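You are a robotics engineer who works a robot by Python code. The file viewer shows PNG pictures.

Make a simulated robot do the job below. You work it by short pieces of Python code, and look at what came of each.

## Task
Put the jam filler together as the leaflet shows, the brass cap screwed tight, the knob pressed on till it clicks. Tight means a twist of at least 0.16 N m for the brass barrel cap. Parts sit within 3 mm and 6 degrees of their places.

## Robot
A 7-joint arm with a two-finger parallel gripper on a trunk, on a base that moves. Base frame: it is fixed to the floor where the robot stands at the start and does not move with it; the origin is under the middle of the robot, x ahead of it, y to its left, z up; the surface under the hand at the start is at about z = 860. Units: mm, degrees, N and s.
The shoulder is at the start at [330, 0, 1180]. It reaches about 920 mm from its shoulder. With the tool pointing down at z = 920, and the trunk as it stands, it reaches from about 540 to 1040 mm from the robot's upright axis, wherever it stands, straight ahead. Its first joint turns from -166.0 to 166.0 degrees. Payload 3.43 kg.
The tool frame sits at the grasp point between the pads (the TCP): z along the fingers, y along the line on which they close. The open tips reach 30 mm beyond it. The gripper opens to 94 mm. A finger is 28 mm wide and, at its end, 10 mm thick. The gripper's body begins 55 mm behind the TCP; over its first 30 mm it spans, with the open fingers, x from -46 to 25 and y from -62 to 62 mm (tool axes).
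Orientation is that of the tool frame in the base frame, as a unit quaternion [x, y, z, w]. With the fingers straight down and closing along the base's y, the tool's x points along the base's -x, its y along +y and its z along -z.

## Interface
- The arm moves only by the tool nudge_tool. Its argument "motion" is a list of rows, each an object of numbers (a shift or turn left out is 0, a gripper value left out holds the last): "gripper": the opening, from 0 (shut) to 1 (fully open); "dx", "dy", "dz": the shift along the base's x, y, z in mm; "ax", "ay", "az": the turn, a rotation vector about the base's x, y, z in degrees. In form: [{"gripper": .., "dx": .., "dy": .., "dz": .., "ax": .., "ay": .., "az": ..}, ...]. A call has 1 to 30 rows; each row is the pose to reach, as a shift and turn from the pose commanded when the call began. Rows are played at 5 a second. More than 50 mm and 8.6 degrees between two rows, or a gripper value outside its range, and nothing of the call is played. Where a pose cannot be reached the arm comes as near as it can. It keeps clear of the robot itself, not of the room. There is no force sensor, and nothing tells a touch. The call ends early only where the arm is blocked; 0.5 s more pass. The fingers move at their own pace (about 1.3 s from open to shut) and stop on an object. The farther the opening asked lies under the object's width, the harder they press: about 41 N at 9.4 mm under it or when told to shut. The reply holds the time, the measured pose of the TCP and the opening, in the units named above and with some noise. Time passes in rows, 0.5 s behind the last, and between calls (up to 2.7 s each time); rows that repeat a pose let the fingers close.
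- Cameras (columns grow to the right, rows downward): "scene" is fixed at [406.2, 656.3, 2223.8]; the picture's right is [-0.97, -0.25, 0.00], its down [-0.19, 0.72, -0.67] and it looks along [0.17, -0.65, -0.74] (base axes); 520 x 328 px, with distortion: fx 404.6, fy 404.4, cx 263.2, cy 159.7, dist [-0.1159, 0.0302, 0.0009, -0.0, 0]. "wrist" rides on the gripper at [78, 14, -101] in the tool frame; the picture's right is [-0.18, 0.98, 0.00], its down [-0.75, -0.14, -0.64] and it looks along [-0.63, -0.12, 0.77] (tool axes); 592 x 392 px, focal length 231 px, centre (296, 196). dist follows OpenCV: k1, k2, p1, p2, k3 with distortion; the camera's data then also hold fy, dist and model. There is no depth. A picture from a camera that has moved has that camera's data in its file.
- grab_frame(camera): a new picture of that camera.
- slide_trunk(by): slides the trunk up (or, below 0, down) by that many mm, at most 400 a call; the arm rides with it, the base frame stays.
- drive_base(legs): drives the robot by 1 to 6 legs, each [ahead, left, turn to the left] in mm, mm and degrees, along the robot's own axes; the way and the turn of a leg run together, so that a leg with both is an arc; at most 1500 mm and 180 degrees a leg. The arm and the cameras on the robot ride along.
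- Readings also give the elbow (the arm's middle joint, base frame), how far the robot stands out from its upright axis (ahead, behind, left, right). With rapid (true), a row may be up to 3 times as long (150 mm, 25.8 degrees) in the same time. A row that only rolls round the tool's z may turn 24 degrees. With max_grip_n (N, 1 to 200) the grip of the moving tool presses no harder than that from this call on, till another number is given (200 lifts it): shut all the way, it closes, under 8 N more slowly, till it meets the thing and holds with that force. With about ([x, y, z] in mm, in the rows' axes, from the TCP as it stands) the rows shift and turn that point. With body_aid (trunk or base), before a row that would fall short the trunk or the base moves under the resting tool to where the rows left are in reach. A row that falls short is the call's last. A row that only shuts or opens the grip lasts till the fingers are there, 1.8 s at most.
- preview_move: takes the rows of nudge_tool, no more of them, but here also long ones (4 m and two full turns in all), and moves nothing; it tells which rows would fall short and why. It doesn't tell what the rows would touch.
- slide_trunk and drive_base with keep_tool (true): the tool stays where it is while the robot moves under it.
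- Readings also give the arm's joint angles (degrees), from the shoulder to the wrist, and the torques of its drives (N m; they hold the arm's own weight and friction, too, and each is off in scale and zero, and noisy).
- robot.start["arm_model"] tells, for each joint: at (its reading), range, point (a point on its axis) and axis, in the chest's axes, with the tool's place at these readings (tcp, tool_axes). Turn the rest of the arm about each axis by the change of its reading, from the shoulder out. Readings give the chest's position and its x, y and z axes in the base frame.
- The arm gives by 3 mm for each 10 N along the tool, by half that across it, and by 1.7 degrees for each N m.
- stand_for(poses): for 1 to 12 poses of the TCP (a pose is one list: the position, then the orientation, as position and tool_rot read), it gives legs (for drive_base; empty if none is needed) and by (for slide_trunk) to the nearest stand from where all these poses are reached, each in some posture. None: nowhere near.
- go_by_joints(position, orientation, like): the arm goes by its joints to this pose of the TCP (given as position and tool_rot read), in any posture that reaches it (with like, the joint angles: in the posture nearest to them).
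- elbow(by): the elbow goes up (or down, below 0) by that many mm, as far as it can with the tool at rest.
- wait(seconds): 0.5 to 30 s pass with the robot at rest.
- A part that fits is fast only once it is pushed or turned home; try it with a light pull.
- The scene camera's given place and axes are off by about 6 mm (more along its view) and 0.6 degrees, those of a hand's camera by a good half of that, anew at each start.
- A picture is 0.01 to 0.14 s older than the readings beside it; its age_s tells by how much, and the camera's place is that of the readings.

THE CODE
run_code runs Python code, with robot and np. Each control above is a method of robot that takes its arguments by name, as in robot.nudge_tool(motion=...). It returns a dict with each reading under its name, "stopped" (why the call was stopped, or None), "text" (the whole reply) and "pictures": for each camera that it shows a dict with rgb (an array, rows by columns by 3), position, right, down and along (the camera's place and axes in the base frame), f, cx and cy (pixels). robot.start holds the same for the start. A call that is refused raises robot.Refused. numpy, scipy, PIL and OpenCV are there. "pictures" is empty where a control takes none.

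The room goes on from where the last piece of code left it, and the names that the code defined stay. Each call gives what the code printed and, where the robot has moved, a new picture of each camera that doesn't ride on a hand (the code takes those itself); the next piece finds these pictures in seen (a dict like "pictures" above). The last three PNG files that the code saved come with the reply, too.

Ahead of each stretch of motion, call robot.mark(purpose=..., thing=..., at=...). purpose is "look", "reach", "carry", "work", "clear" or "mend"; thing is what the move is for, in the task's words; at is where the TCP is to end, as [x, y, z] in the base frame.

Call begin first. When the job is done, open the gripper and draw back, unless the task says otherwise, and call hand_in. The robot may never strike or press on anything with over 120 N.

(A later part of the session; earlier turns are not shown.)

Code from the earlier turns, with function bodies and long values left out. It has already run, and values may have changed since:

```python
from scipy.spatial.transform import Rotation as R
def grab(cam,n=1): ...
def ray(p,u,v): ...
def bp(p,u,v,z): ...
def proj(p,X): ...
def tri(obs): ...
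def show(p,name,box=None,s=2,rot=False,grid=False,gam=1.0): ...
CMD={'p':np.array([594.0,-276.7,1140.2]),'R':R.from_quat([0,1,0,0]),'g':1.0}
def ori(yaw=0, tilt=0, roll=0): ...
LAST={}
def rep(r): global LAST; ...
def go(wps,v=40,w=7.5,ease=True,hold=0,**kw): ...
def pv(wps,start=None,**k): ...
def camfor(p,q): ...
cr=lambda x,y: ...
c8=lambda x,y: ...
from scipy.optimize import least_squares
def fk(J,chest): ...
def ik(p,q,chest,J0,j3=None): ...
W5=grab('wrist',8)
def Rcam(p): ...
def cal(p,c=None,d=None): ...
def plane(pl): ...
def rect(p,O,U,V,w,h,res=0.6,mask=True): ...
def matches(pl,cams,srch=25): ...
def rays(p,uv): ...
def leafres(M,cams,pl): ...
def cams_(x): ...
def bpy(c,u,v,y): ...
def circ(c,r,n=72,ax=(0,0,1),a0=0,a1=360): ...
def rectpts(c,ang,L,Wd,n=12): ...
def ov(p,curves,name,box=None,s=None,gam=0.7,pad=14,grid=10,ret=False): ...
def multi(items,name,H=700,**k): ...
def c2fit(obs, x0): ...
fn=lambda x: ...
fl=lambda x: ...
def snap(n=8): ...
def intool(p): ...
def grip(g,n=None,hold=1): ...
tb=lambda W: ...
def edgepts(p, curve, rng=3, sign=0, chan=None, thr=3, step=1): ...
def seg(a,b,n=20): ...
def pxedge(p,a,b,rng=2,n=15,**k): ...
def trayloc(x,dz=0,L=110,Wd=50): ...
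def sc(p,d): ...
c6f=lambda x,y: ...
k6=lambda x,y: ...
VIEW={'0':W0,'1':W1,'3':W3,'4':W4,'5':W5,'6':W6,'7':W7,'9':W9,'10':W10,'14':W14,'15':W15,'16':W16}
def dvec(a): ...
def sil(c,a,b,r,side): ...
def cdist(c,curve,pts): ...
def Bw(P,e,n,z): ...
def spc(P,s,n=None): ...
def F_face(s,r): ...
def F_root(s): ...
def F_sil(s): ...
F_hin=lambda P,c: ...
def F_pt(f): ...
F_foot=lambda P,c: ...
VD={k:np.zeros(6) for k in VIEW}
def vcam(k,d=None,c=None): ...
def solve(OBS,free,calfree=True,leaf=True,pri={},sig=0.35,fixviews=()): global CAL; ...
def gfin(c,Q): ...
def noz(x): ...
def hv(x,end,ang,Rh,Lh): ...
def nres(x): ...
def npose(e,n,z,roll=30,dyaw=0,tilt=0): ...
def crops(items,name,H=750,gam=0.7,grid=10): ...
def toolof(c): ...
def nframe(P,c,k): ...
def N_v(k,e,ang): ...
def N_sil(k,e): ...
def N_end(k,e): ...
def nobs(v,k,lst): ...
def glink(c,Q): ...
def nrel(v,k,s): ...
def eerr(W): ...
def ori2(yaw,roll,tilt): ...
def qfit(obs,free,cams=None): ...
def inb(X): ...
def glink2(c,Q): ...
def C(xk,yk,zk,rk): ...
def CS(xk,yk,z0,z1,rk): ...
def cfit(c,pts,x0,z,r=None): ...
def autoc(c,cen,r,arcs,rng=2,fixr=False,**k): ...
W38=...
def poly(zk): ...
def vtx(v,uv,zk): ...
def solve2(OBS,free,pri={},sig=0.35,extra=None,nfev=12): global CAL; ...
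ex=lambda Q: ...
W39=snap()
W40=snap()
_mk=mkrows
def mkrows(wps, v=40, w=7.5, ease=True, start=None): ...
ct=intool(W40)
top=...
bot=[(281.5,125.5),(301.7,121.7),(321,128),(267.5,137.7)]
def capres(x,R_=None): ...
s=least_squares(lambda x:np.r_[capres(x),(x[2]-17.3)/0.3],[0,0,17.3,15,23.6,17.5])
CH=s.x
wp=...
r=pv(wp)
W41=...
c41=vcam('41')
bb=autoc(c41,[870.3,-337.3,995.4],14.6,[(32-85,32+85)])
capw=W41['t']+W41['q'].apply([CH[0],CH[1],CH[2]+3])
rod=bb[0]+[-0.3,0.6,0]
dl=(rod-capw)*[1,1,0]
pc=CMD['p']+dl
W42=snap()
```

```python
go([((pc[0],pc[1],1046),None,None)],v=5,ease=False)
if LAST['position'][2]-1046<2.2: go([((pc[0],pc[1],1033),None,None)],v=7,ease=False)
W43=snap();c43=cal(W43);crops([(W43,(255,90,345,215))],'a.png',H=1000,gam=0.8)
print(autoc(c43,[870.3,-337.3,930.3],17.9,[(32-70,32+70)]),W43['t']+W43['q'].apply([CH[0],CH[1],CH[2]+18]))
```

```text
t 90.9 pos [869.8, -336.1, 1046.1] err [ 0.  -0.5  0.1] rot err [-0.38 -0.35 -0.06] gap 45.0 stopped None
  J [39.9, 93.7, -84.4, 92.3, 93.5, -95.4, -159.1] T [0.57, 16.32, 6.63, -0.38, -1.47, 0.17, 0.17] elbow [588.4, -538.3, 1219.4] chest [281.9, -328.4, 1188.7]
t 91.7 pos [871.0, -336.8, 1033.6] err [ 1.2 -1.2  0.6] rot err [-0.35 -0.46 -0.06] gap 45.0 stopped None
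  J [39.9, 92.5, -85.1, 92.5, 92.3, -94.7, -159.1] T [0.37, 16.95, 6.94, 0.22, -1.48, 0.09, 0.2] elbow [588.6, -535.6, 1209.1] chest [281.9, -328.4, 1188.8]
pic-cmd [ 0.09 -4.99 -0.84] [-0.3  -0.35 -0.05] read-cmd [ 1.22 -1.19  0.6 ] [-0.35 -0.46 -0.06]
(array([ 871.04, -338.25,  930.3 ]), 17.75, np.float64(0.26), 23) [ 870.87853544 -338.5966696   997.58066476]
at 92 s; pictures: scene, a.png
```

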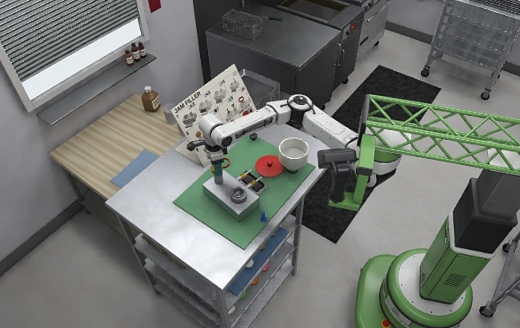

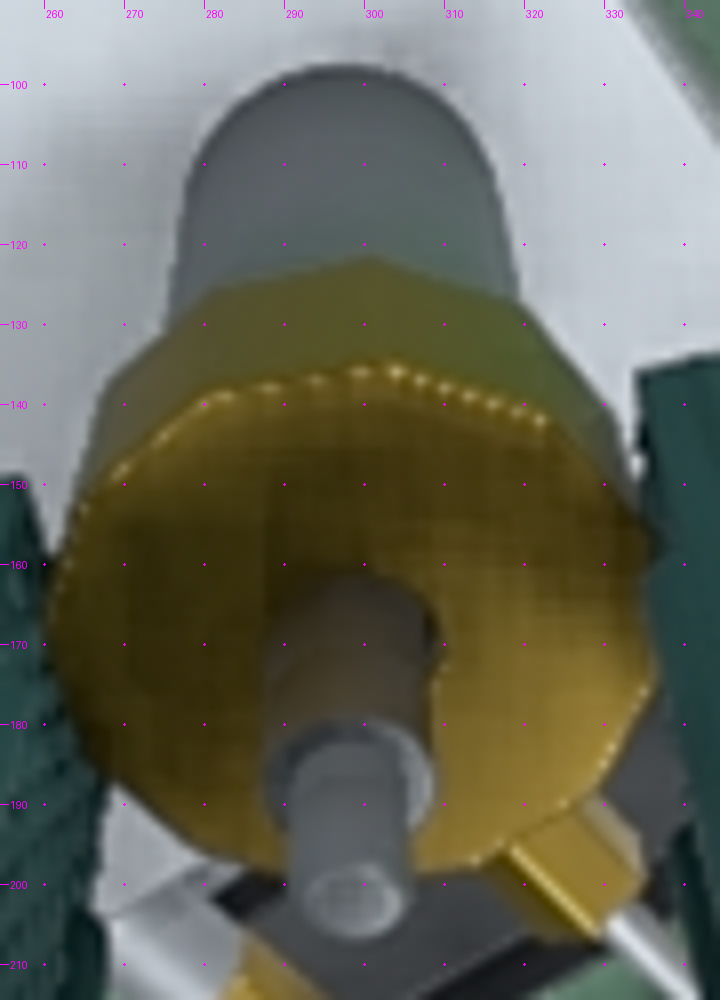

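```python
pc=pc+[0.1,0.3,0]
for z in (1024,1019,1015,1012):
    go([((pc[0],pc[1],z),None,None)],v=5,ease=False)
    if LAST['position'][2]-z>1.8: break
W44=snap();c44=cal(W44);crops([(W44,(255,90,345,235))],'a.png',H=1015,gam=0.8)
print(autoc(c44,[870.3,-337.3,930.3],17.9,[(32-70,32+70)]),W44['t']+W44['q'].apply([CH[0],CH[1],CH[2]]))
```

```text
t 92.4 pos [871.7, -336.7, 1024.3] err [ 1.8 -1.4  0.3] rot err [-0.22 -0.06  0.05] gap 45.0 stopped None
  J [39.8, 91.7, -85.7, 92.4, 91.8, -94.5, -159.2] T [0.55, 16.53, 7.47, -0.26, -1.48, 0.49, 0.13] elbow [589.0, -535.1, 1204.5] chest [281.8, -328.5, 1188.8]
t 92.8 pos [870.0, -336.7, 1023.5] err [ 0.1 -1.4  4.5] rot err [-0.11 -0.03  0.05] gap 45.0 stopped None
  J [39.9, 91.5, -85.6, 92.3, 91.7, -94.5, -159.3] T [0.13, 13.77, 4.89, -0.76, -1.52, 0.93, 0.14] elbow [588.7, -534.4, 1203.1] chest [281.4, -328.4, 1189.1]
pic-cmd [-1.37 -4.38  4.53] [-0.1   0.1  -0.01] read-cmd [ 0.12 -1.39  4.5 ] [-0.11 -0.03  0.05]
(array([ 870.27, -337.55,  930.3 ]), 17.9, np.float64(0.25), 23) [ 869.43485274 -337.92581776 1006.21336079]
at 93 s; pictures: scene, a.png
```

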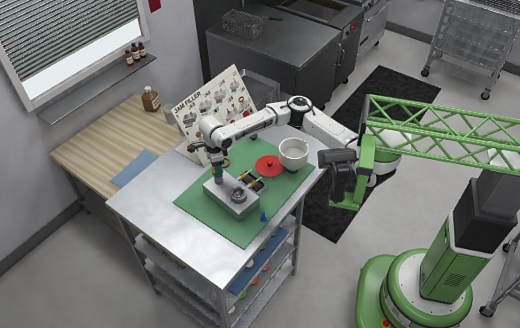

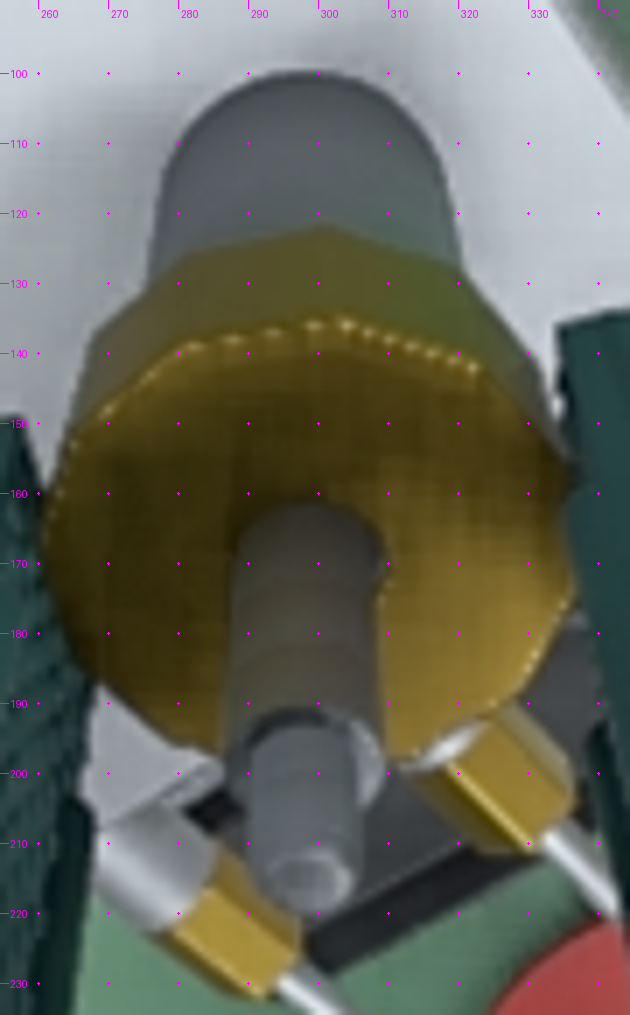

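```python
robot.mark(purpose="work",thing="brass cap",at=[870.3,-337.3,1017])
YAW=[212.0]
def twist(deg,step=15,z=None):
    n=int(np.ceil(abs(deg)/step));dz=0 if z is None else z-CMD['p'][2]
    rows=[];a0=0
    if z is not None: a0=np.sign(deg)*min(abs(deg),7);rows.append(dict(dz=float(dz),az=float(a0)))
    n=int(np.ceil(abs(deg-a0)/step));rows+=[dict(dz=float(dz),az=float(a0+(deg-a0)*(k+1)/n)) for k in range(n)]
    r=robot.nudge_tool(motion=rows);YAW[0]+=deg;CMD['R']=R.from_euler('z',deg,degrees=True)*CMD['R'];CMD['p']=CMD['p']+[0,0,dz];rep(r);return r
twist(-120,15,z=1020)
W45=snap();crops([(W45,(235,80,365,235))],'a.png',H=930,gam=0.8)
```

```text
t 95.0 pos [871.9, -336.3, 1023.2] err [ 2.  -1.   3.2] rot err [0.16 0.   0.11] gap 45.0 stopped None
  J [39.9, 92.6, -87.1, 92.2, 92.9, -92.6, -39.5] T [1.8, 15.15, 5.01, -1.08, -1.44, -0.24, 0.23] elbow [590.1, -535.2, 1209.1] chest [282.0, -327.3, 1191.7]
pic-cmd [ 0.07 -0.43  2.24] [0.15 0.1  0.25] read-cmd [ 2.02 -0.99  3.2 ] [0.16 0.   0.11]
at 95 s; pictures: scene, a.png
```

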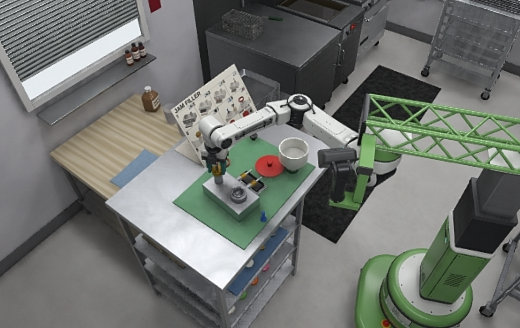

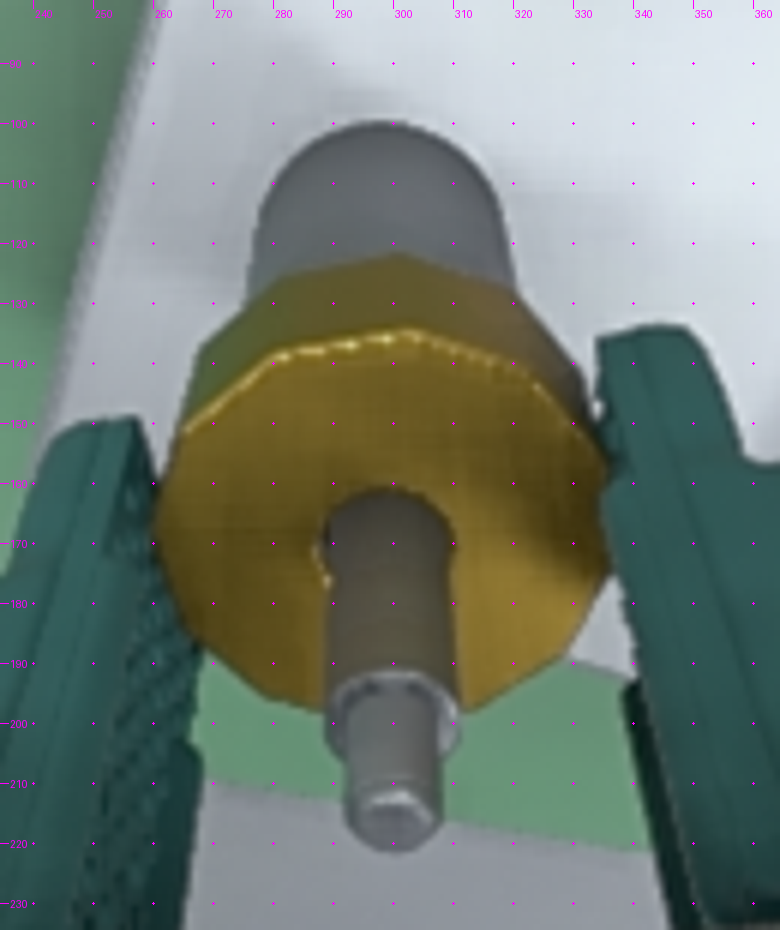

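```python
for d,z in [(-120,1019.3),(-40,None),(-40,None)]:
    r=twist(d,15 if d<-60 else 10,z)
    if r['joint torques'][6]>0.33 or r['stopped']: break
W46=snap();crops([(W46,(235,80,365,235))],'a.png',H=930,gam=0.8)
```

```text
t 97.5 pos [872.0, -337.3, 1021.8] err [ 2.1 -2.   2.5] rot err [-0.08 -0.33 -0.24] gap 45.0 stopped None
  J [40.0, 95.5, -89.7, 92.4, 95.2, -89.9, 80.6] T [0.45, 14.27, 4.62, 0.61, 0.51, -0.7, 0.23] elbow [589.5, -533.2, 1222.2] chest [281.1, -327.2, 1187.5]
t 98.6 pos [871.5, -337.7, 1021.5] err [ 1.6 -2.4  2.2] rot err [-0.1  -0.35 -0.4 ] gap 45.0 stopped None
  J [40.0, 97.0, -91.3, 92.4, 96.7, -88.4, 120.6] T [0.2, 13.92, 5.08, 0.18, -0.13, 0.04, 0.23] elbow [587.3, -535.1, 1231.3] chest [281.6, -326.3, 1186.8]
t 99.8 pos [870.1, -338.5, 1021.4] err [ 0.2 -3.2  2.1] rot err [-0.21 -0.29 -0.14] gap 45.0 stopped None
  J [39.9, 98.2, -92.6, 92.3, 97.9, -87.2, 160.3] T [-1.19, 13.89, 5.16, -0.93, -0.5, 0.65, 0.16] elbow [586.5, -532.2, 1237.5] chest [281.5, -326.4, 1186.9]
pic-cmd [-0.98 -4.06  2.44] [-0.14 -0.13 -0.02] read-cmd [ 0.22 -3.19  2.1 ] [-0.21 -0.29 -0.14]
at 100 s; pictures: scene, a.png
```

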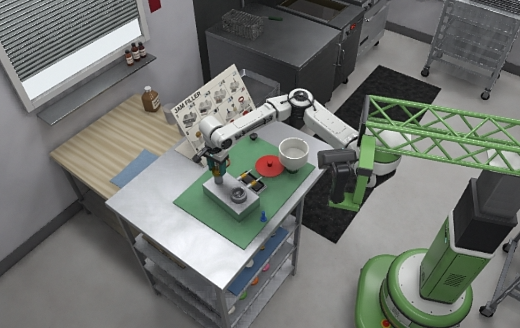

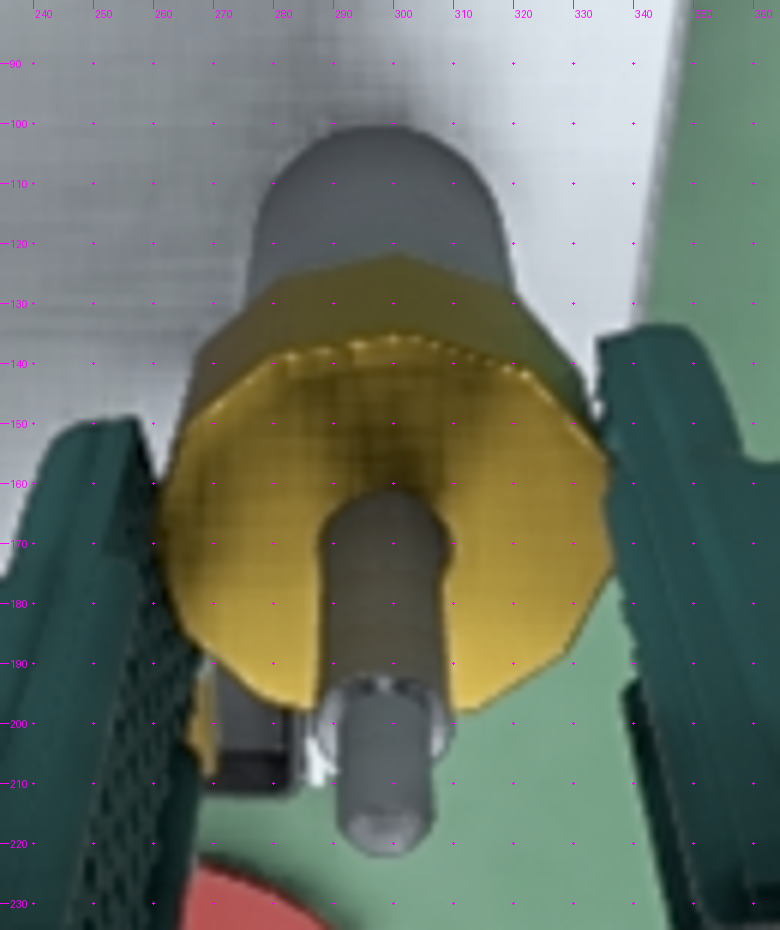

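```python
def regrip(z):
    dz=z-CMD['p'][2]
    r=robot.nudge_tool(motion=[dict(dz=float(dz),gripper=0.0),dict(dz=float(dz),gripper=0.66)]);CMD['p']=CMD['p']+[0,0,dz];CMD['g']=0.66;rep(r)
    assert r['finger_gap']>55
    rows=[dict(az=float(a)) for a in np.r_[14,np.linspace(37,286,12),300]]
    try: r=robot.nudge_tool(motion=rows)
    except robot.Refused as e:
        print('refused',e);twist(150,22);twist(150,22);return
    YAW[0]+=300;CMD['R']=R.from_euler('z',300,degrees=True)*CMD['R'];rep(r)
regrip(1021.3)
W47=snap();crops([(W47,(235,80,365,235))],'a.png',H=930,gam=0.8)
```

```text
t 100.6 pos [870.4, -335.3, 1021.2] err [ 0.5  0.  -0.1] rot err [-0.16  0.03 -0.07] gap 62.0 stopped None
  J [39.8, 98.2, -92.6, 92.4, 97.9, -87.1, 160.5] T [0.56, 16.67, 6.67, -1.89, -1.27, -0.01, 0.1] elbow [588.9, -528.3, 1236.9] chest [281.7, -326.1, 1186.8]
t 103.9 pos [869.2, -337.2, 1022.2] err [-0.7 -1.9  0.9] rot err [-0.24  0.09 -0.07] gap 62.0 stopped None
  J [39.9, 92.3, -86.1, 92.4, 92.4, -94.0, -139.3] T [0.97, 16.01, 6.56, -0.53, -1.31, 0.2, 0.21] elbow [592.7, -535.1, 1204.4] chest [281.7, -326.2, 1186.4]
pic-cmd [-0.5  -4.04  1.13] [-0.2   0.12 -0.06] read-cmd [-0.68 -1.89  0.9 ] [-0.24  0.09 -0.07]
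at 104 s; pictures: scene, a.png
```

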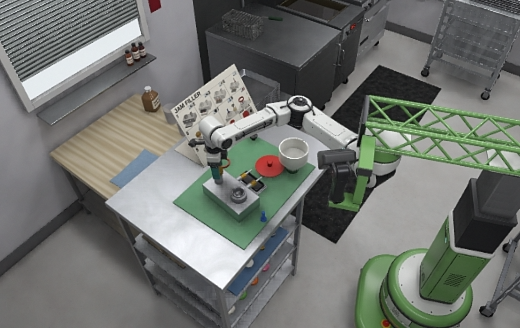

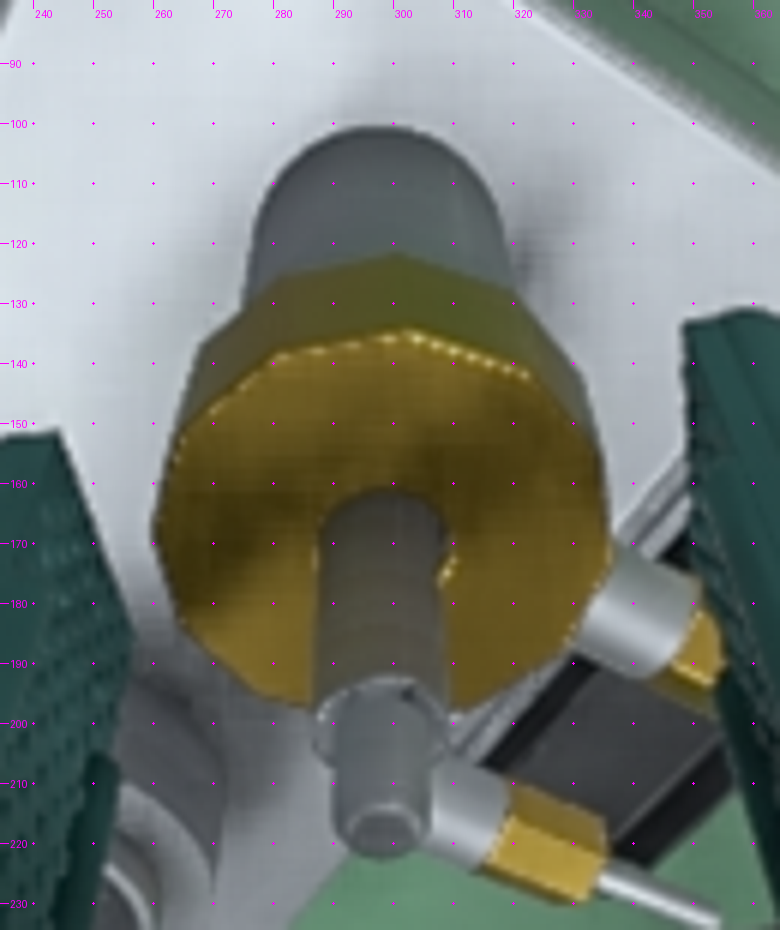

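```python
grip(0.0,14)
z=1019.8
for k in range(10):
    r=twist(-30,10,z if k in(0,5) else None)
    if k==4: z-=0.8
    if r['joint torques'][6]>0.31 or r['stopped'] or abs(r['finger_gap']-45.5)>1: break
print(YAW)
W48=snap();crops([(W48,(235,80,365,235))],'a.png',H=930,gam=0.8)
```

```text
t 105.8 pos [871.0, -337.2, 1022.4] err [ 1.1 -1.9  1.1] rot err [-0.09 -0.24 -0.07] gap 45.3 stopped None
  J [40.1, 92.1, -86.0, 92.7, 92.1, -93.8, -139.1] T [0.78, 15.8, 6.44, -0.33, -1.37, 0.2, 0.15] elbow [590.2, -536.7, 1202.7] chest [281.7, -326.2, 1186.5]
t 107.0 pos [871.1, -336.8, 1022.2] err [ 1.2 -1.5  2.4] rot err [-0.15 -0.21 -0.19] gap 45.3 stopped None
  J [39.9, 91.9, -86.0, 92.7, 91.9, -94.0, -108.9] T [0.99, 15.15, 5.93, -1.02, -1.49, 0.08, 0.21] elbow [588.1, -535.0, 1204.1] chest [281.8, -328.2, 1187.7]
t 107.9 pos [870.3, -334.8, 1021.1] err [0.4 0.5 1.3] rot err [-0.26 -0.01 -0.16] gap 45.3 stopped None
  J [39.9, 93.1, -86.9, 92.5, 93.1, -93.0, -78.9] T [-0.06, 15.19, 5.67, -1.12, -1.4, 0.15, 0.13] elbow [586.9, -535.7, 1206.8] chest [280.8, -327.1, 1185.1]
t 108.8 pos [870.7, -334.5, 1020.9] err [0.8 0.8 1.1] rot err [-0.23 -0.11 -0.23] gap 45.3 stopped None
  J [39.7, 92.9, -87.1, 92.3, 92.9, -93.0, -49.1] T [0.36, 14.76, 5.75, -0.95, -1.19, 0.08, 0.16] elbow [593.6, -534.5, 1208.8] chest [282.2, -326.8, 1188.0]
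t 109.7 pos [871.3, -335.0, 1021.5] err [1.4 0.3 1.7] rot err [ 0.09  0.07 -0.48] gap 45.3 stopped None
  J [39.8, 93.3, -87.8, 92.2, 93.4, -92.1, -19.0] T [2.01, 15.56, 5.29, -0.16, -0.88, -0.67, 0.15] elbow [591.6, -535.9, 1212.0] chest [281.5, -326.9, 1189.4]
t 110.6 pos [871.6, -335.3, 1021.4] err [1.7 0.  1.6] rot err [ 0.04 -0.11 -0.31] gap 45.3 stopped None
  J [39.8, 93.6, -88.1, 92.2, 93.7, -91.7, 10.9] T [1.91, 15.53, 6.33, -0.27, -1.03, -0.69, 0.2] elbow [589.8, -532.6, 1214.8] chest [281.5, -327.0, 1188.9]
t 111.8 pos [872.1, -336.7, 1021.3] err [ 2.2 -1.4  2.3] rot err [ 0.13 -0.1  -0.29] gap 45.3 stopped None
  J [39.9, 94.0, -88.5, 92.1, 94.1, -91.2, 40.9] T [0.9, 15.28, 5.48, -1.06, -0.55, -0.77, 0.17] elbow [591.3, -535.9, 1218.6] chest [281.4, -326.8, 1187.0]
t 112.8 pos [871.9, -337.1, 1021.1] err [ 2.  -1.8  2.1] rot err [-0.04 -0.23 -0.42] gap 45.3 stopped None
  J [40.0, 94.9, -89.8, 92.4, 94.7, -89.9, 70.9] T [-0.24, 15.0, 5.23, 0.3, 0.06, -0.45, 0.19] elbow [590.0, -537.0, 1221.6] chest [282.0, -328.8, 1189.3]
t 113.7 pos [871.6, -337.7, 1019.8] err [ 1.7 -2.4  0.8] rot err [-0.04 -0.36 -0.05] gap 45.3 stopped None
  J [40.1, 95.8, -90.2, 92.4, 95.5, -89.3, 100.5] T [-0.09, 14.81, 5.7, -0.6, -0.07, -0.02, 0.17] elbow [585.8, -535.8, 1223.3] chest [281.5, -327.8, 1186.4]
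t 114.6 pos [871.2, -337.9, 1019.6] err [ 1.3 -2.6  0.6] rot err [ 0.03 -0.32 -0.3 ] gap 45.3 stopped None
  J [40.1, 95.8, -90.7, 92.6, 95.5, -88.9, 130.7] T [-0.06, 15.82, 5.8, 0.45, -0.48, -0.22, 0.15] elbow [585.9, -533.4, 1227.4] chest [281.0, -327.6, 1189.1]
t 115.6 pos [871.0, -336.8, 1020.6] err [ 1.1 -1.5  1.6] rot err [-0.32  0.05 -0.55] gap 45.3 stopped None
  J [39.9, 97.2, -92.2, 92.5, 96.8, -87.6, 160.9] T [-1.77, 15.83, 6.72, -0.39, -0.78, 0.8, 0.18] elbow [587.1, -535.7, 1232.0] chest [280.8, -327.7, 1188.7]
[-108.0]
pic-cmd [-0.08 -3.62  1.22] [-0.2  -0.13 -0.42] read-cmd [ 1.12 -1.49  1.6 ] [-0.32  0.05 -0.55]
at 116 s; pictures: scene, a.png
```

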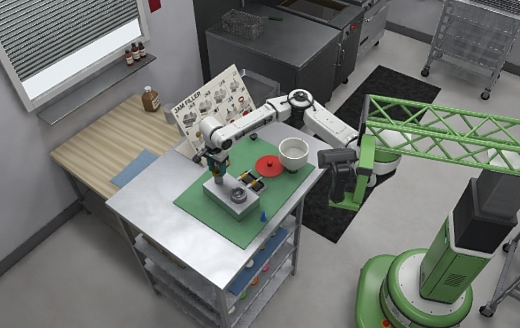

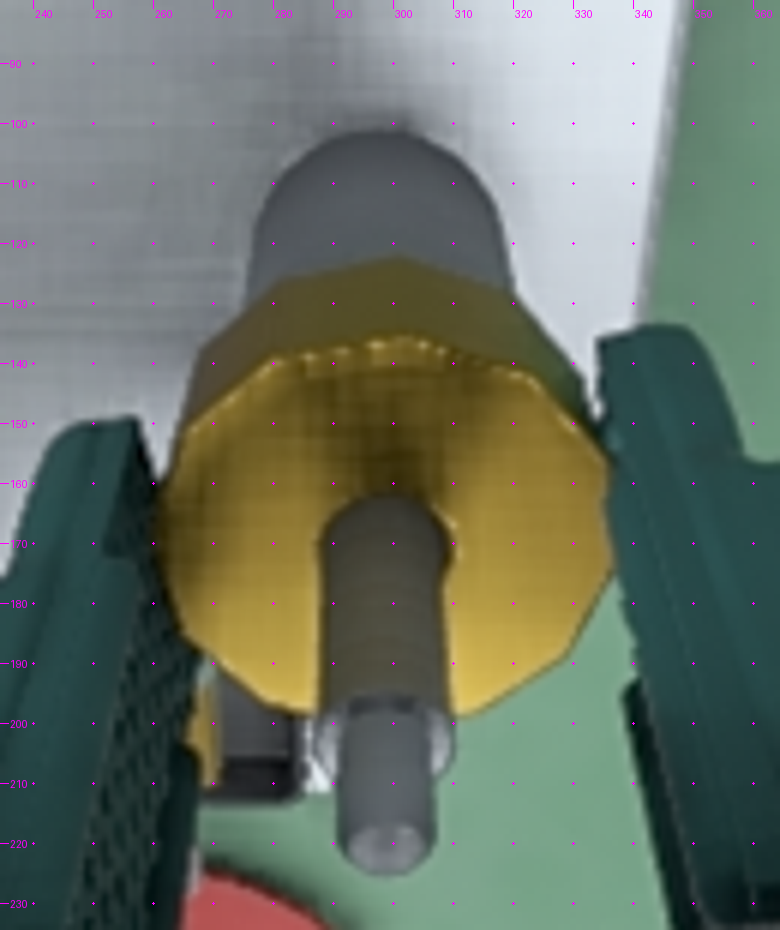

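```python
go([(CMD['p']*[1,1,0]+[0,0,1023.2],None,None)],v=5,ease=False)
Wp=snap();crops([(W48,(265,150,335,235)),(Wp,(265,150,335,235))],'a.png',H=680,gam=0.8)
```

```text
t 116.0 pos [871.0, -336.8, 1020.7] err [ 1.1 -1.5 -2.5] rot err [-0.41 -0.02 -0.55] gap 45.3 stopped None
  J [40.0, 97.3, -92.1, 92.6, 96.8, -87.7, 161.0] T [-1.57, 18.59, 9.18, -0.76, -1.01, 0.39, 0.25] elbow [586.5, -534.7, 1235.9] chest [281.8, -327.3, 1189.5]
pic-cmd [ 0.02 -3.61 -2.98] [-0.27 -0.08 -0.43] read-cmd [ 1.12 -1.49 -2.5 ] [-0.41 -0.02 -0.55]
at 116 s; pictures: scene, a.png
```

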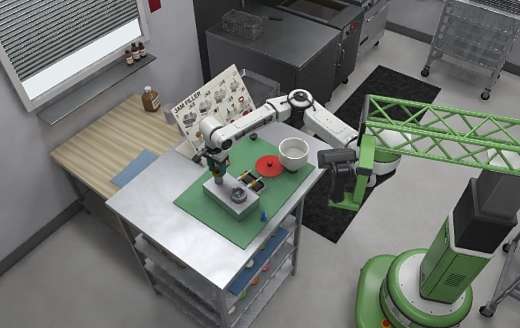

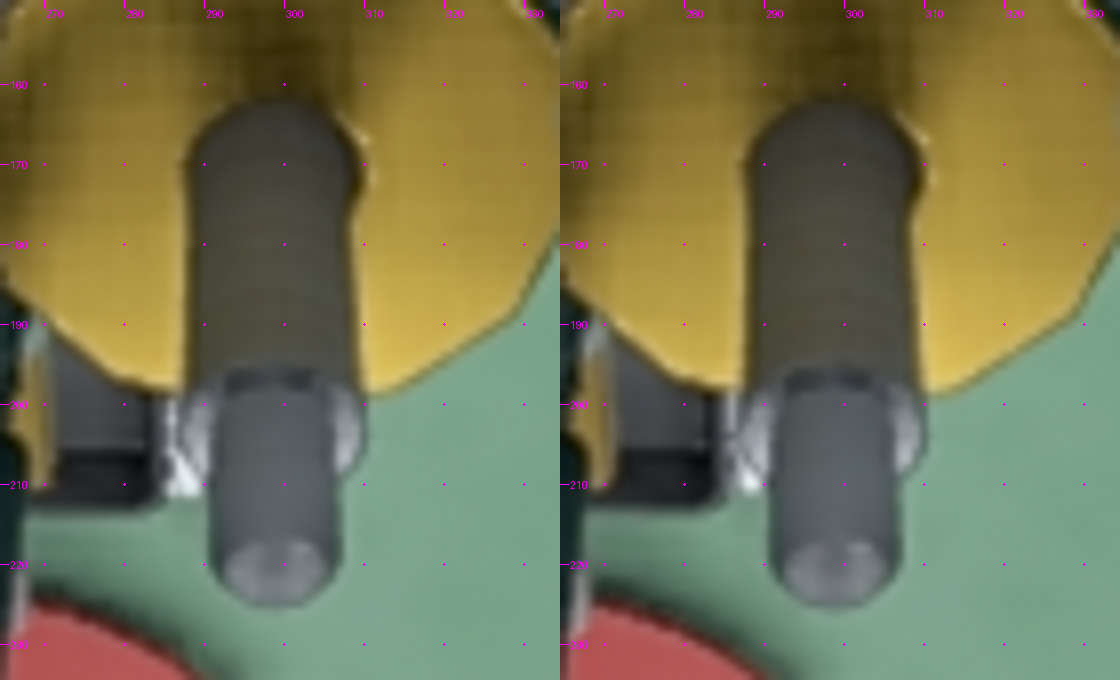

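```python
def stroke(zc):
    regrip(zc);grip(0.0,12)
    for k in range(5):
        r=twist(-60,12,zc-1.0 if k==0 else None)
        tight=r['joint torques'][6]>0.31 or r['stopped'] or abs(r['finger_gap']-45.4)>0.7
        if tight: break
    return tight
tight=stroke(1020.0);print(YAW,tight)
W49=snap();crops([(W49,(235,80,365,235))],'a.png',H=930,gam=0.8)
```

```text
t 116.9 pos [869.7, -335.1, 1021.3] err [-0.2  0.2  1.3] rot err [ 0.09  0.07 -0.07] gap 62.2 stopped None
  J [39.9, 97.1, -91.9, 92.3, 97.1, -87.7, 160.4] T [0.6, 15.97, 6.88, -1.74, -1.14, -0.02, 0.13] elbow [589.1, -534.8, 1233.2] chest [281.5, -327.1, 1189.8]
t 120.2 pos [870.4, -336.3, 1020.3] err [ 0.5 -1.   0.3] rot err [-0.24  0.09 -0.18] gap 62.2 stopped None
  J [39.9, 92.0, -85.9, 92.5, 92.0, -94.2, -139.0] T [0.58, 15.9, 6.67, 0.15, -1.32, 0.05, 0.18] elbow [589.7, -537.0, 1203.7] chest [281.6, -327.2, 1185.2]
t 122.1 pos [870.3, -336.4, 1019.8] err [ 0.4 -1.1 -0.2] rot err [-0.24  0.09 -0.18] gap 45.3 stopped None
  J [39.8, 91.9, -85.9, 92.3, 92.0, -94.3, -139.1] T [0.81, 16.17, 6.62, -0.54, -1.49, 0.21, 0.16] elbow [592.5, -534.3, 1199.8] chest [281.5, -327.2, 1185.2]
t 123.7 pos [871.9, -336.0, 1020.2] err [ 2.  -0.7  1.2] rot err [-0.1   0.05 -0.05] gap 45.3 stopped None
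  J [39.8, 92.6, -86.7, 92.3, 92.8, -93.3, -79.2] T [1.76, 15.73, 6.22, -1.71, -1.79, -0.01, 0.14] elbow [591.5, -533.7, 1205.2] chest [281.5, -327.1, 1185.1]
t 125.1 pos [870.7, -335.7, 1020.1] err [ 0.8 -0.4  1.1] rot err [ 0.09  0.07 -0.3 ] gap 45.3 stopped None
  J [39.9, 91.9, -86.9, 92.3, 92.2, -92.9, -19.0] T [1.8, 15.94, 6.22, -0.4, -1.04, -0.79, 0.27] elbow [591.3, -535.2, 1208.4] chest [282.7, -327.0, 1192.3]
t 126.5 pos [871.6, -336.0, 1018.4] err [ 1.7 -0.7 -0.6] rot err [ 0.14 -0.22 -0.07] gap 45.3 stopped None
  J [40.0, 93.8, -88.5, 92.3, 93.8, -91.1, 40.7] T [1.09, 15.52, 6.01, -0.98, -0.85, -0.59, 0.22] elbow [590.8, -534.2, 1212.1] chest [281.1, -326.7, 1188.4]
t 127.9 pos [871.4, -336.0, 1019.5] err [ 1.5 -0.7  0.5] rot err [-0.09 -0.21 -0.26] gap 45.3 stopped None
  J [40.0, 94.9, -89.6, 92.4, 94.8, -90.1, 100.8] T [0.34, 15.73, 6.6, 0.54, -0.31, -0.54, 0.19] elbow [588.2, -536.3, 1216.9] chest [281.8, -326.7, 1187.9]
t 129.3 pos [870.2, -337.3, 1019.4] err [ 0.3 -2.   0.4] rot err [-0.25 -0.04 -0.14] gap 45.3 stopped None
  J [39.9, 96.6, -91.5, 92.4, 96.4, -88.5, 160.6] T [-1.36, 16.08, 7.26, -0.56, -0.97, 0.59, 0.24] elbow [588.3, -536.3, 1231.3] chest [281.6, -326.8, 1187.7]
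[-108.0] False
pic-cmd [ 0.7  -4.99 -0.86] [-0.23  0.01 -0.24] read-cmd [ 0.32 -1.99  0.4 ] [-0.25 -0.04 -0.14]
at 129 s; pictures: scene, a.png
```

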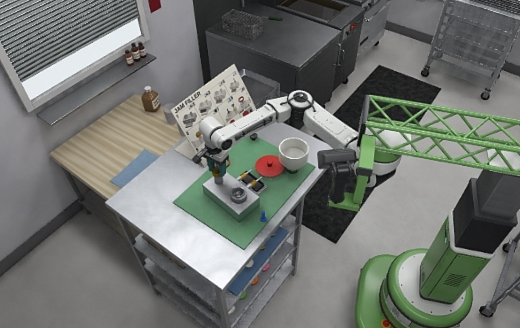

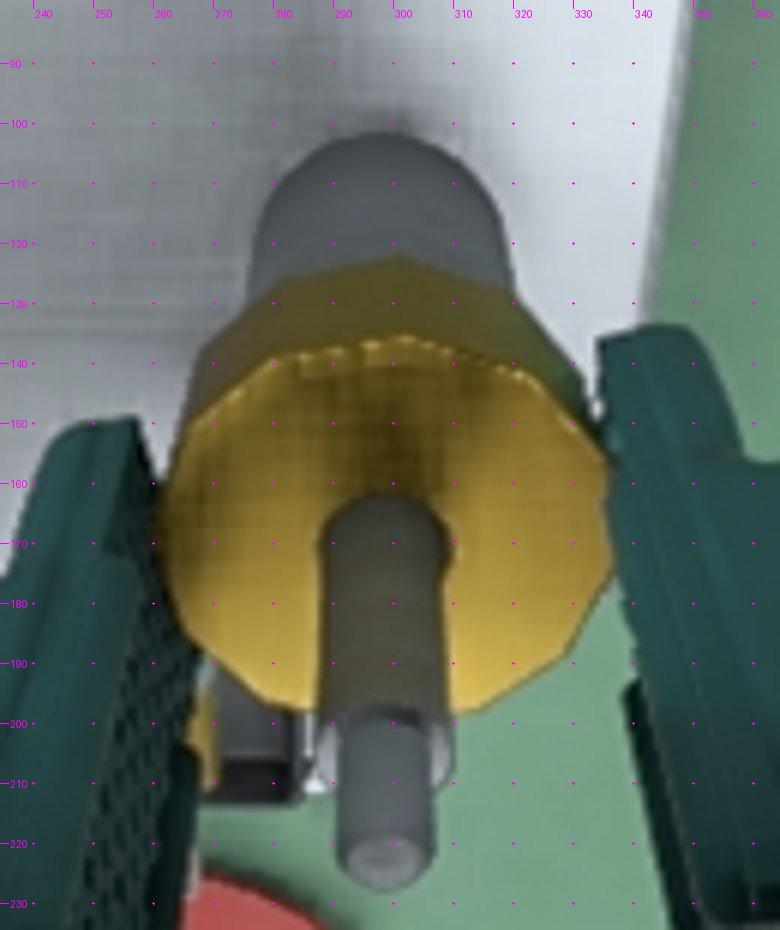

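```python
tight=stroke(1018.6);print(YAW,tight)
W50=snap();crops([(W50,(235,80,365,235))],'a.png',H=930,gam=0.8)
```

```text
t 130.2 pos [869.8, -335.4, 1019.5] err [-0.1 -0.1  0.9] rot err [-0.25 -0.04 -0.23] gap 62.3 stopped None
  J [39.8, 96.7, -91.4, 92.4, 96.5, -88.5, 160.8] T [0.57, 16.64, 6.84, -1.12, -1.27, 0.01, 0.13] elbow [589.3, -533.4, 1229.8] chest [281.6, -326.5, 1187.7]
t 133.4 pos [870.5, -335.5, 1018.1] err [ 0.6 -0.2 -0.5] rot err [-0.11 -0.01  0.06] gap 62.3 stopped None
  J [39.8, 90.4, -85.6, 92.5, 90.6, -94.4, -139.2] T [0.37, 16.49, 6.66, -0.16, -1.3, 0.0, 0.23] elbow [589.4, -533.0, 1201.0] chest [280.8, -327.2, 1194.0]
t 135.2 pos [870.5, -335.8, 1018.2] err [ 0.6 -0.5 -0.4] rot err [-0.11 -0.01  0.06] gap 45.3 stopped None
  J [39.9, 90.4, -85.5, 92.5, 90.6, -94.4, -139.2] T [1.3, 16.02, 6.11, 0.7, -0.84, -0.43, 0.2] elbow [589.4, -533.0, 1201.0] chest [280.9, -327.2, 1194.0]
t 137.0 pos [870.4, -335.8, 1017.8] err [ 0.5 -0.5  0.2] rot err [-0.09 -0.21 -0.26] gap 45.3 stopped None
  J [39.8, 88.6, -84.2, 92.7, 88.7, -95.8, -78.9] T [0.85, 15.28, 5.26, 0.12, -0.48, -0.97, 0.19] elbow [592.5, -534.6, 1190.4] chest [281.7, -328.1, 1198.1]
t 138.4 pos [870.8, -336.8, 1018.1] err [ 0.9 -1.5  0.5] rot err [ 0.16 -0.03 -0.23] gap 45.3 stopped None
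  J [39.6, 86.1, -81.6, 92.6, 86.5, -98.4, -19.2] T [0.62, 16.3, 5.74, 1.5, -0.93, -0.73, 0.25] elbow [588.2, -532.6, 1174.1] chest [281.7, -328.1, 1198.1]
t 140.0 pos [870.8, -336.8, 1017.6] err [ 0.9 -1.5  0. ] rot err [ 0.02 -0.23 -0.07] gap 46.8 stopped None
  J [39.0, 83.2, -78.4, 92.7, 83.5, -101.7, 40.5] T [1.16, 15.5, 6.04, 1.92, -0.8, -0.4, 0.24] elbow [595.8, -532.9, 1160.9] chest [281.7, -328.1, 1198.1]
[12.0] True
pic-cmd [ 0.13 -0.83 -0.56] [ 0.05 -0.06 -0.01] read-cmd [ 0.92 -1.49  0.  ] [ 0.02 -0.23 -0.07]
at 140 s; pictures: scene, a.png
```

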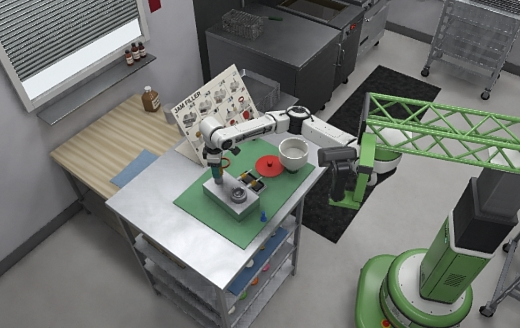

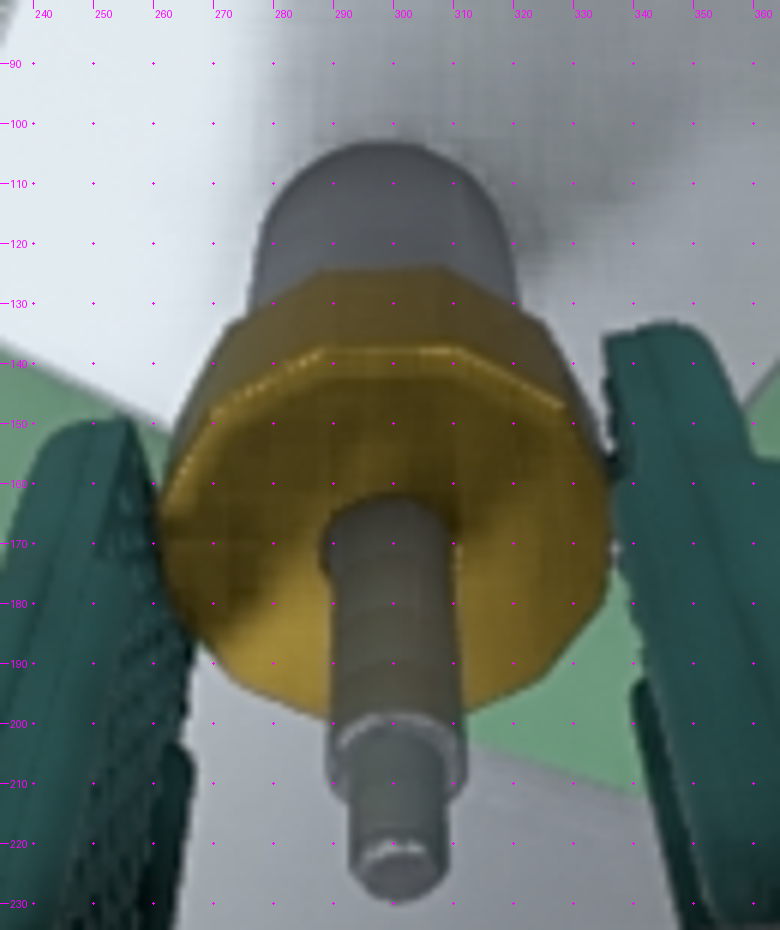

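```python
r=robot.nudge_tool(motion=[dict(gripper=0.0,az=-1.5)],max_grip_n=26);CMD['R']=R.from_euler('z',-1.5,degrees=True)*CMD['R'];YAW[0]-=1.5;rep(r)
for k in range(6):
    if r['joint torques'][6]>0.55: break
    r=twist(-2,2)
W51=snap();crops([(W50,(250,110,350,235)),(W51,(250,110,350,235))],'a.png',H=875,gam=0.8)
```

```text
t 140.7 pos [872.0, -337.5, 1018.5] err [ 2.1 -2.2  0.9] rot err [ 0.02 -0.23  0.05] gap 46.4 stopped None
  J [39.2, 84.5, -79.8, 92.6, 84.7, -100.3, 42.0] T [-0.53, 15.56, 6.09, 2.2, -0.57, 0.33, 0.3] elbow [594.4, -531.5, 1167.5] chest [281.6, -328.3, 1197.8]
t 141.3 pos [870.6, -337.7, 1017.5] err [ 0.7 -2.4 -0.1] rot err [ 0.01 -0.11  0.33] gap 46.4 stopped None
  J [39.3, 84.4, -79.7, 92.8, 84.6, -100.4, 43.7] T [-1.61, 15.81, 6.38, 1.81, -0.69, 0.56, 0.34] elbow [594.4, -531.5, 1167.5] chest [281.6, -328.2, 1197.8]
t 141.9 pos [870.9, -337.6, 1017.5] err [ 1.  -2.3 -0.1] rot err [ 0.01 -0.11 -0.08] gap 46.4 stopped None
  J [39.1, 84.3, -79.6, 92.6, 84.6, -100.6, 46.1] T [-0.34, 16.55, 7.01, 1.25, -1.18, 0.09, 0.3] elbow [594.2, -533.7, 1167.2] chest [281.7, -328.1, 1197.8]
t 142.3 pos [871.1, -337.5, 1017.5] err [ 1.2 -2.2 -0.1] rot err [ 0.   -0.11  0.09] gap 45.8 stopped None
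  J [39.1, 84.2, -79.5, 92.5, 84.5, -100.7, 47.9] T [0.0, 15.94, 6.52, 1.18, -1.13, -0.03, 0.25] elbow [591.7, -532.1, 1165.6] chest [281.7, -328.1, 1197.9]
t 142.9 pos [871.4, -337.5, 1017.5] err [ 1.5 -2.2 -0.1] rot err [-0.11 -0.12 -0.09] gap 45.1 stopped None
  J [39.0, 84.1, -79.4, 92.4, 84.3, -100.8, 49.9] T [-0.81, 15.63, 6.17, 2.46, -0.42, 0.28, 0.22] elbow [594.2, -528.9, 1165.2] chest [281.7, -328.3, 1197.8]
t 143.4 pos [870.9, -337.6, 1017.5] err [ 1.  -2.3 -0.1] rot err [-0.11 -0.12  0.88] gap 45.4 stopped None
  J [39.1, 84.0, -79.3, 92.6, 84.2, -100.9, 51.1] T [-1.36, 15.31, 6.15, 2.9, -0.11, 0.16, 0.58] elbow [590.1, -531.9, 1164.9] chest [281.7, -328.3, 1197.8]
pic-cmd [ 0.79 -0.8   0.84] [-0.13 -0.19  0.97] read-cmd [ 1.02 -2.29 -0.1 ] [-0.11 -0.12  0.88]
at 143 s; pictures: scene, a.png
```

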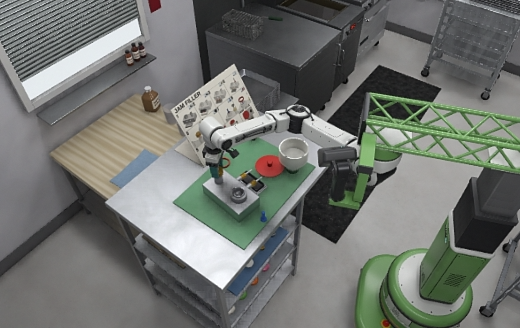

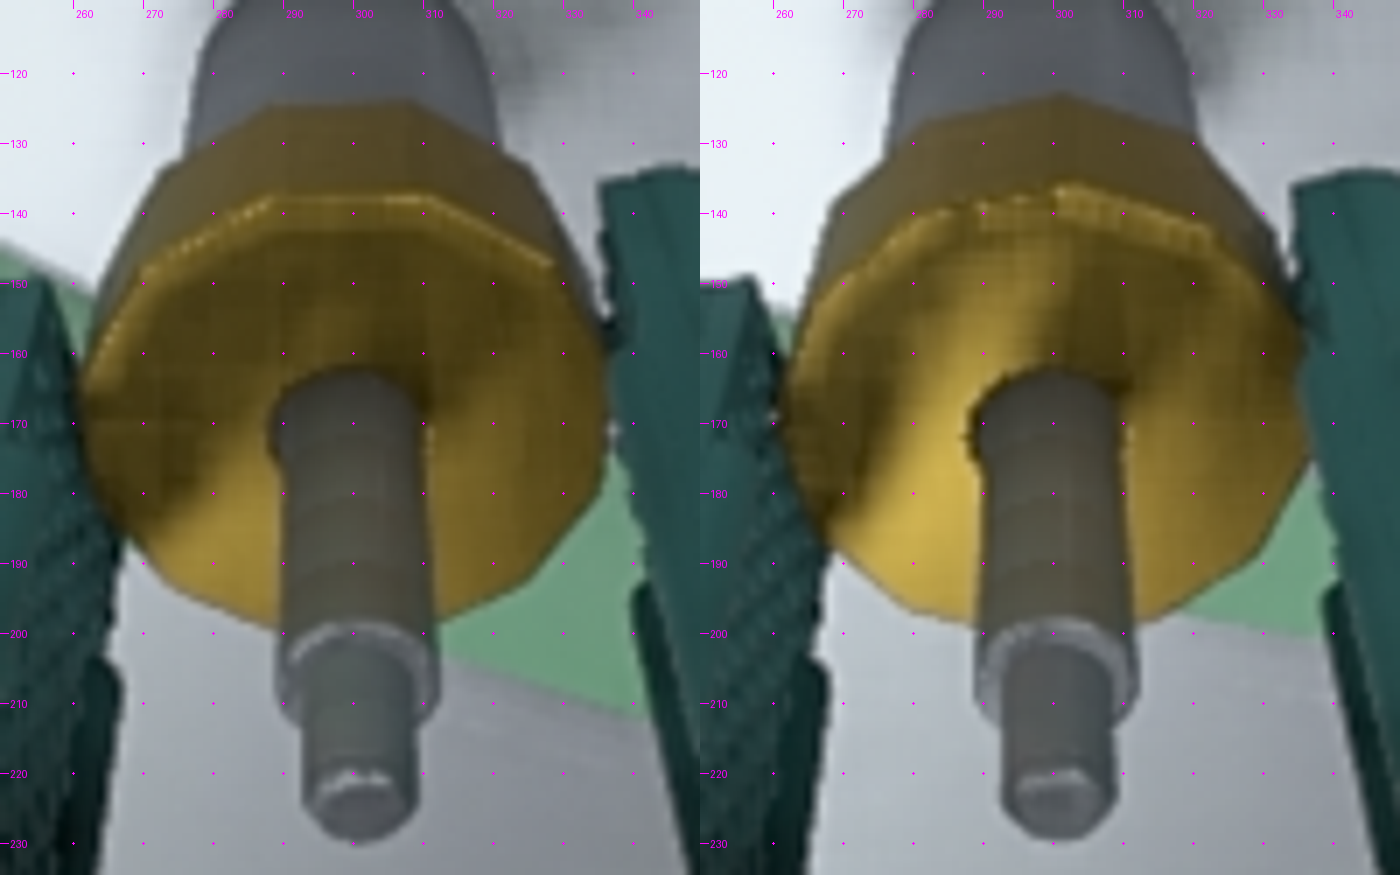

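```python
robot.mark(purpose="clear",thing="brass cap",at=[870,-337,1088])
r=robot.nudge_tool(motion=[dict(az=1.0,gripper=0.0),dict(az=1.0,gripper=0.64)]);CMD['R']=R.from_euler('z',1,degrees=True)*CMD['R'];CMD['g']=0.64;rep(r)
go([(CMD['p']*[1,1,0]+[0,0,1088],None,None)],v=25)
W52=snap();VIEW['52']=W52;VD['52']=np.zeros(6);crops([(W52,(255,80,345,180))],'a.png',H=1000,gam=0.8)
crops([(W5,(90,25,160,95)),(W41,(445,175,495,220)),(W38,(505,295,555,335))],'b.png',H=560,gam=0.55)
```

```text
t 144.4 pos [872.3, -336.0, 1016.3] err [ 2.4 -0.7 -1.3] rot err [-0.11 -0.12 -0.12] gap 60.3 stopped None
  J [39.0, 83.9, -79.3, 92.5, 84.2, -100.9, 51.1] T [0.69, 16.61, 6.6, 1.51, -1.25, 0.03, 0.17] elbow [590.1, -531.9, 1164.9] chest [281.6, -328.1, 1197.8]
t 145.7 pos [871.0, -337.5, 1088.8] err [ 1.1 -2.2  0.8] rot err [-0.23 -0.12 -0.12] gap 60.3 stopped None
  J [39.1, 95.3, -80.5, 90.6, 95.2, -99.4, 51.0] T [1.03, 16.44, 6.61, -0.91, -1.12, -0.01, 0.12] elbow [590.2, -531.5, 1237.3] chest [281.6, -328.1, 1198.0]
pic-cmd [ 1.22 -1.97  0.5 ] [-0.13 -0.16 -0.15] read-cmd [ 1.12 -2.19  0.8 ] [-0.23 -0.12 -0.12]
at 146 s; pictures: scene, a.png, b.png
```

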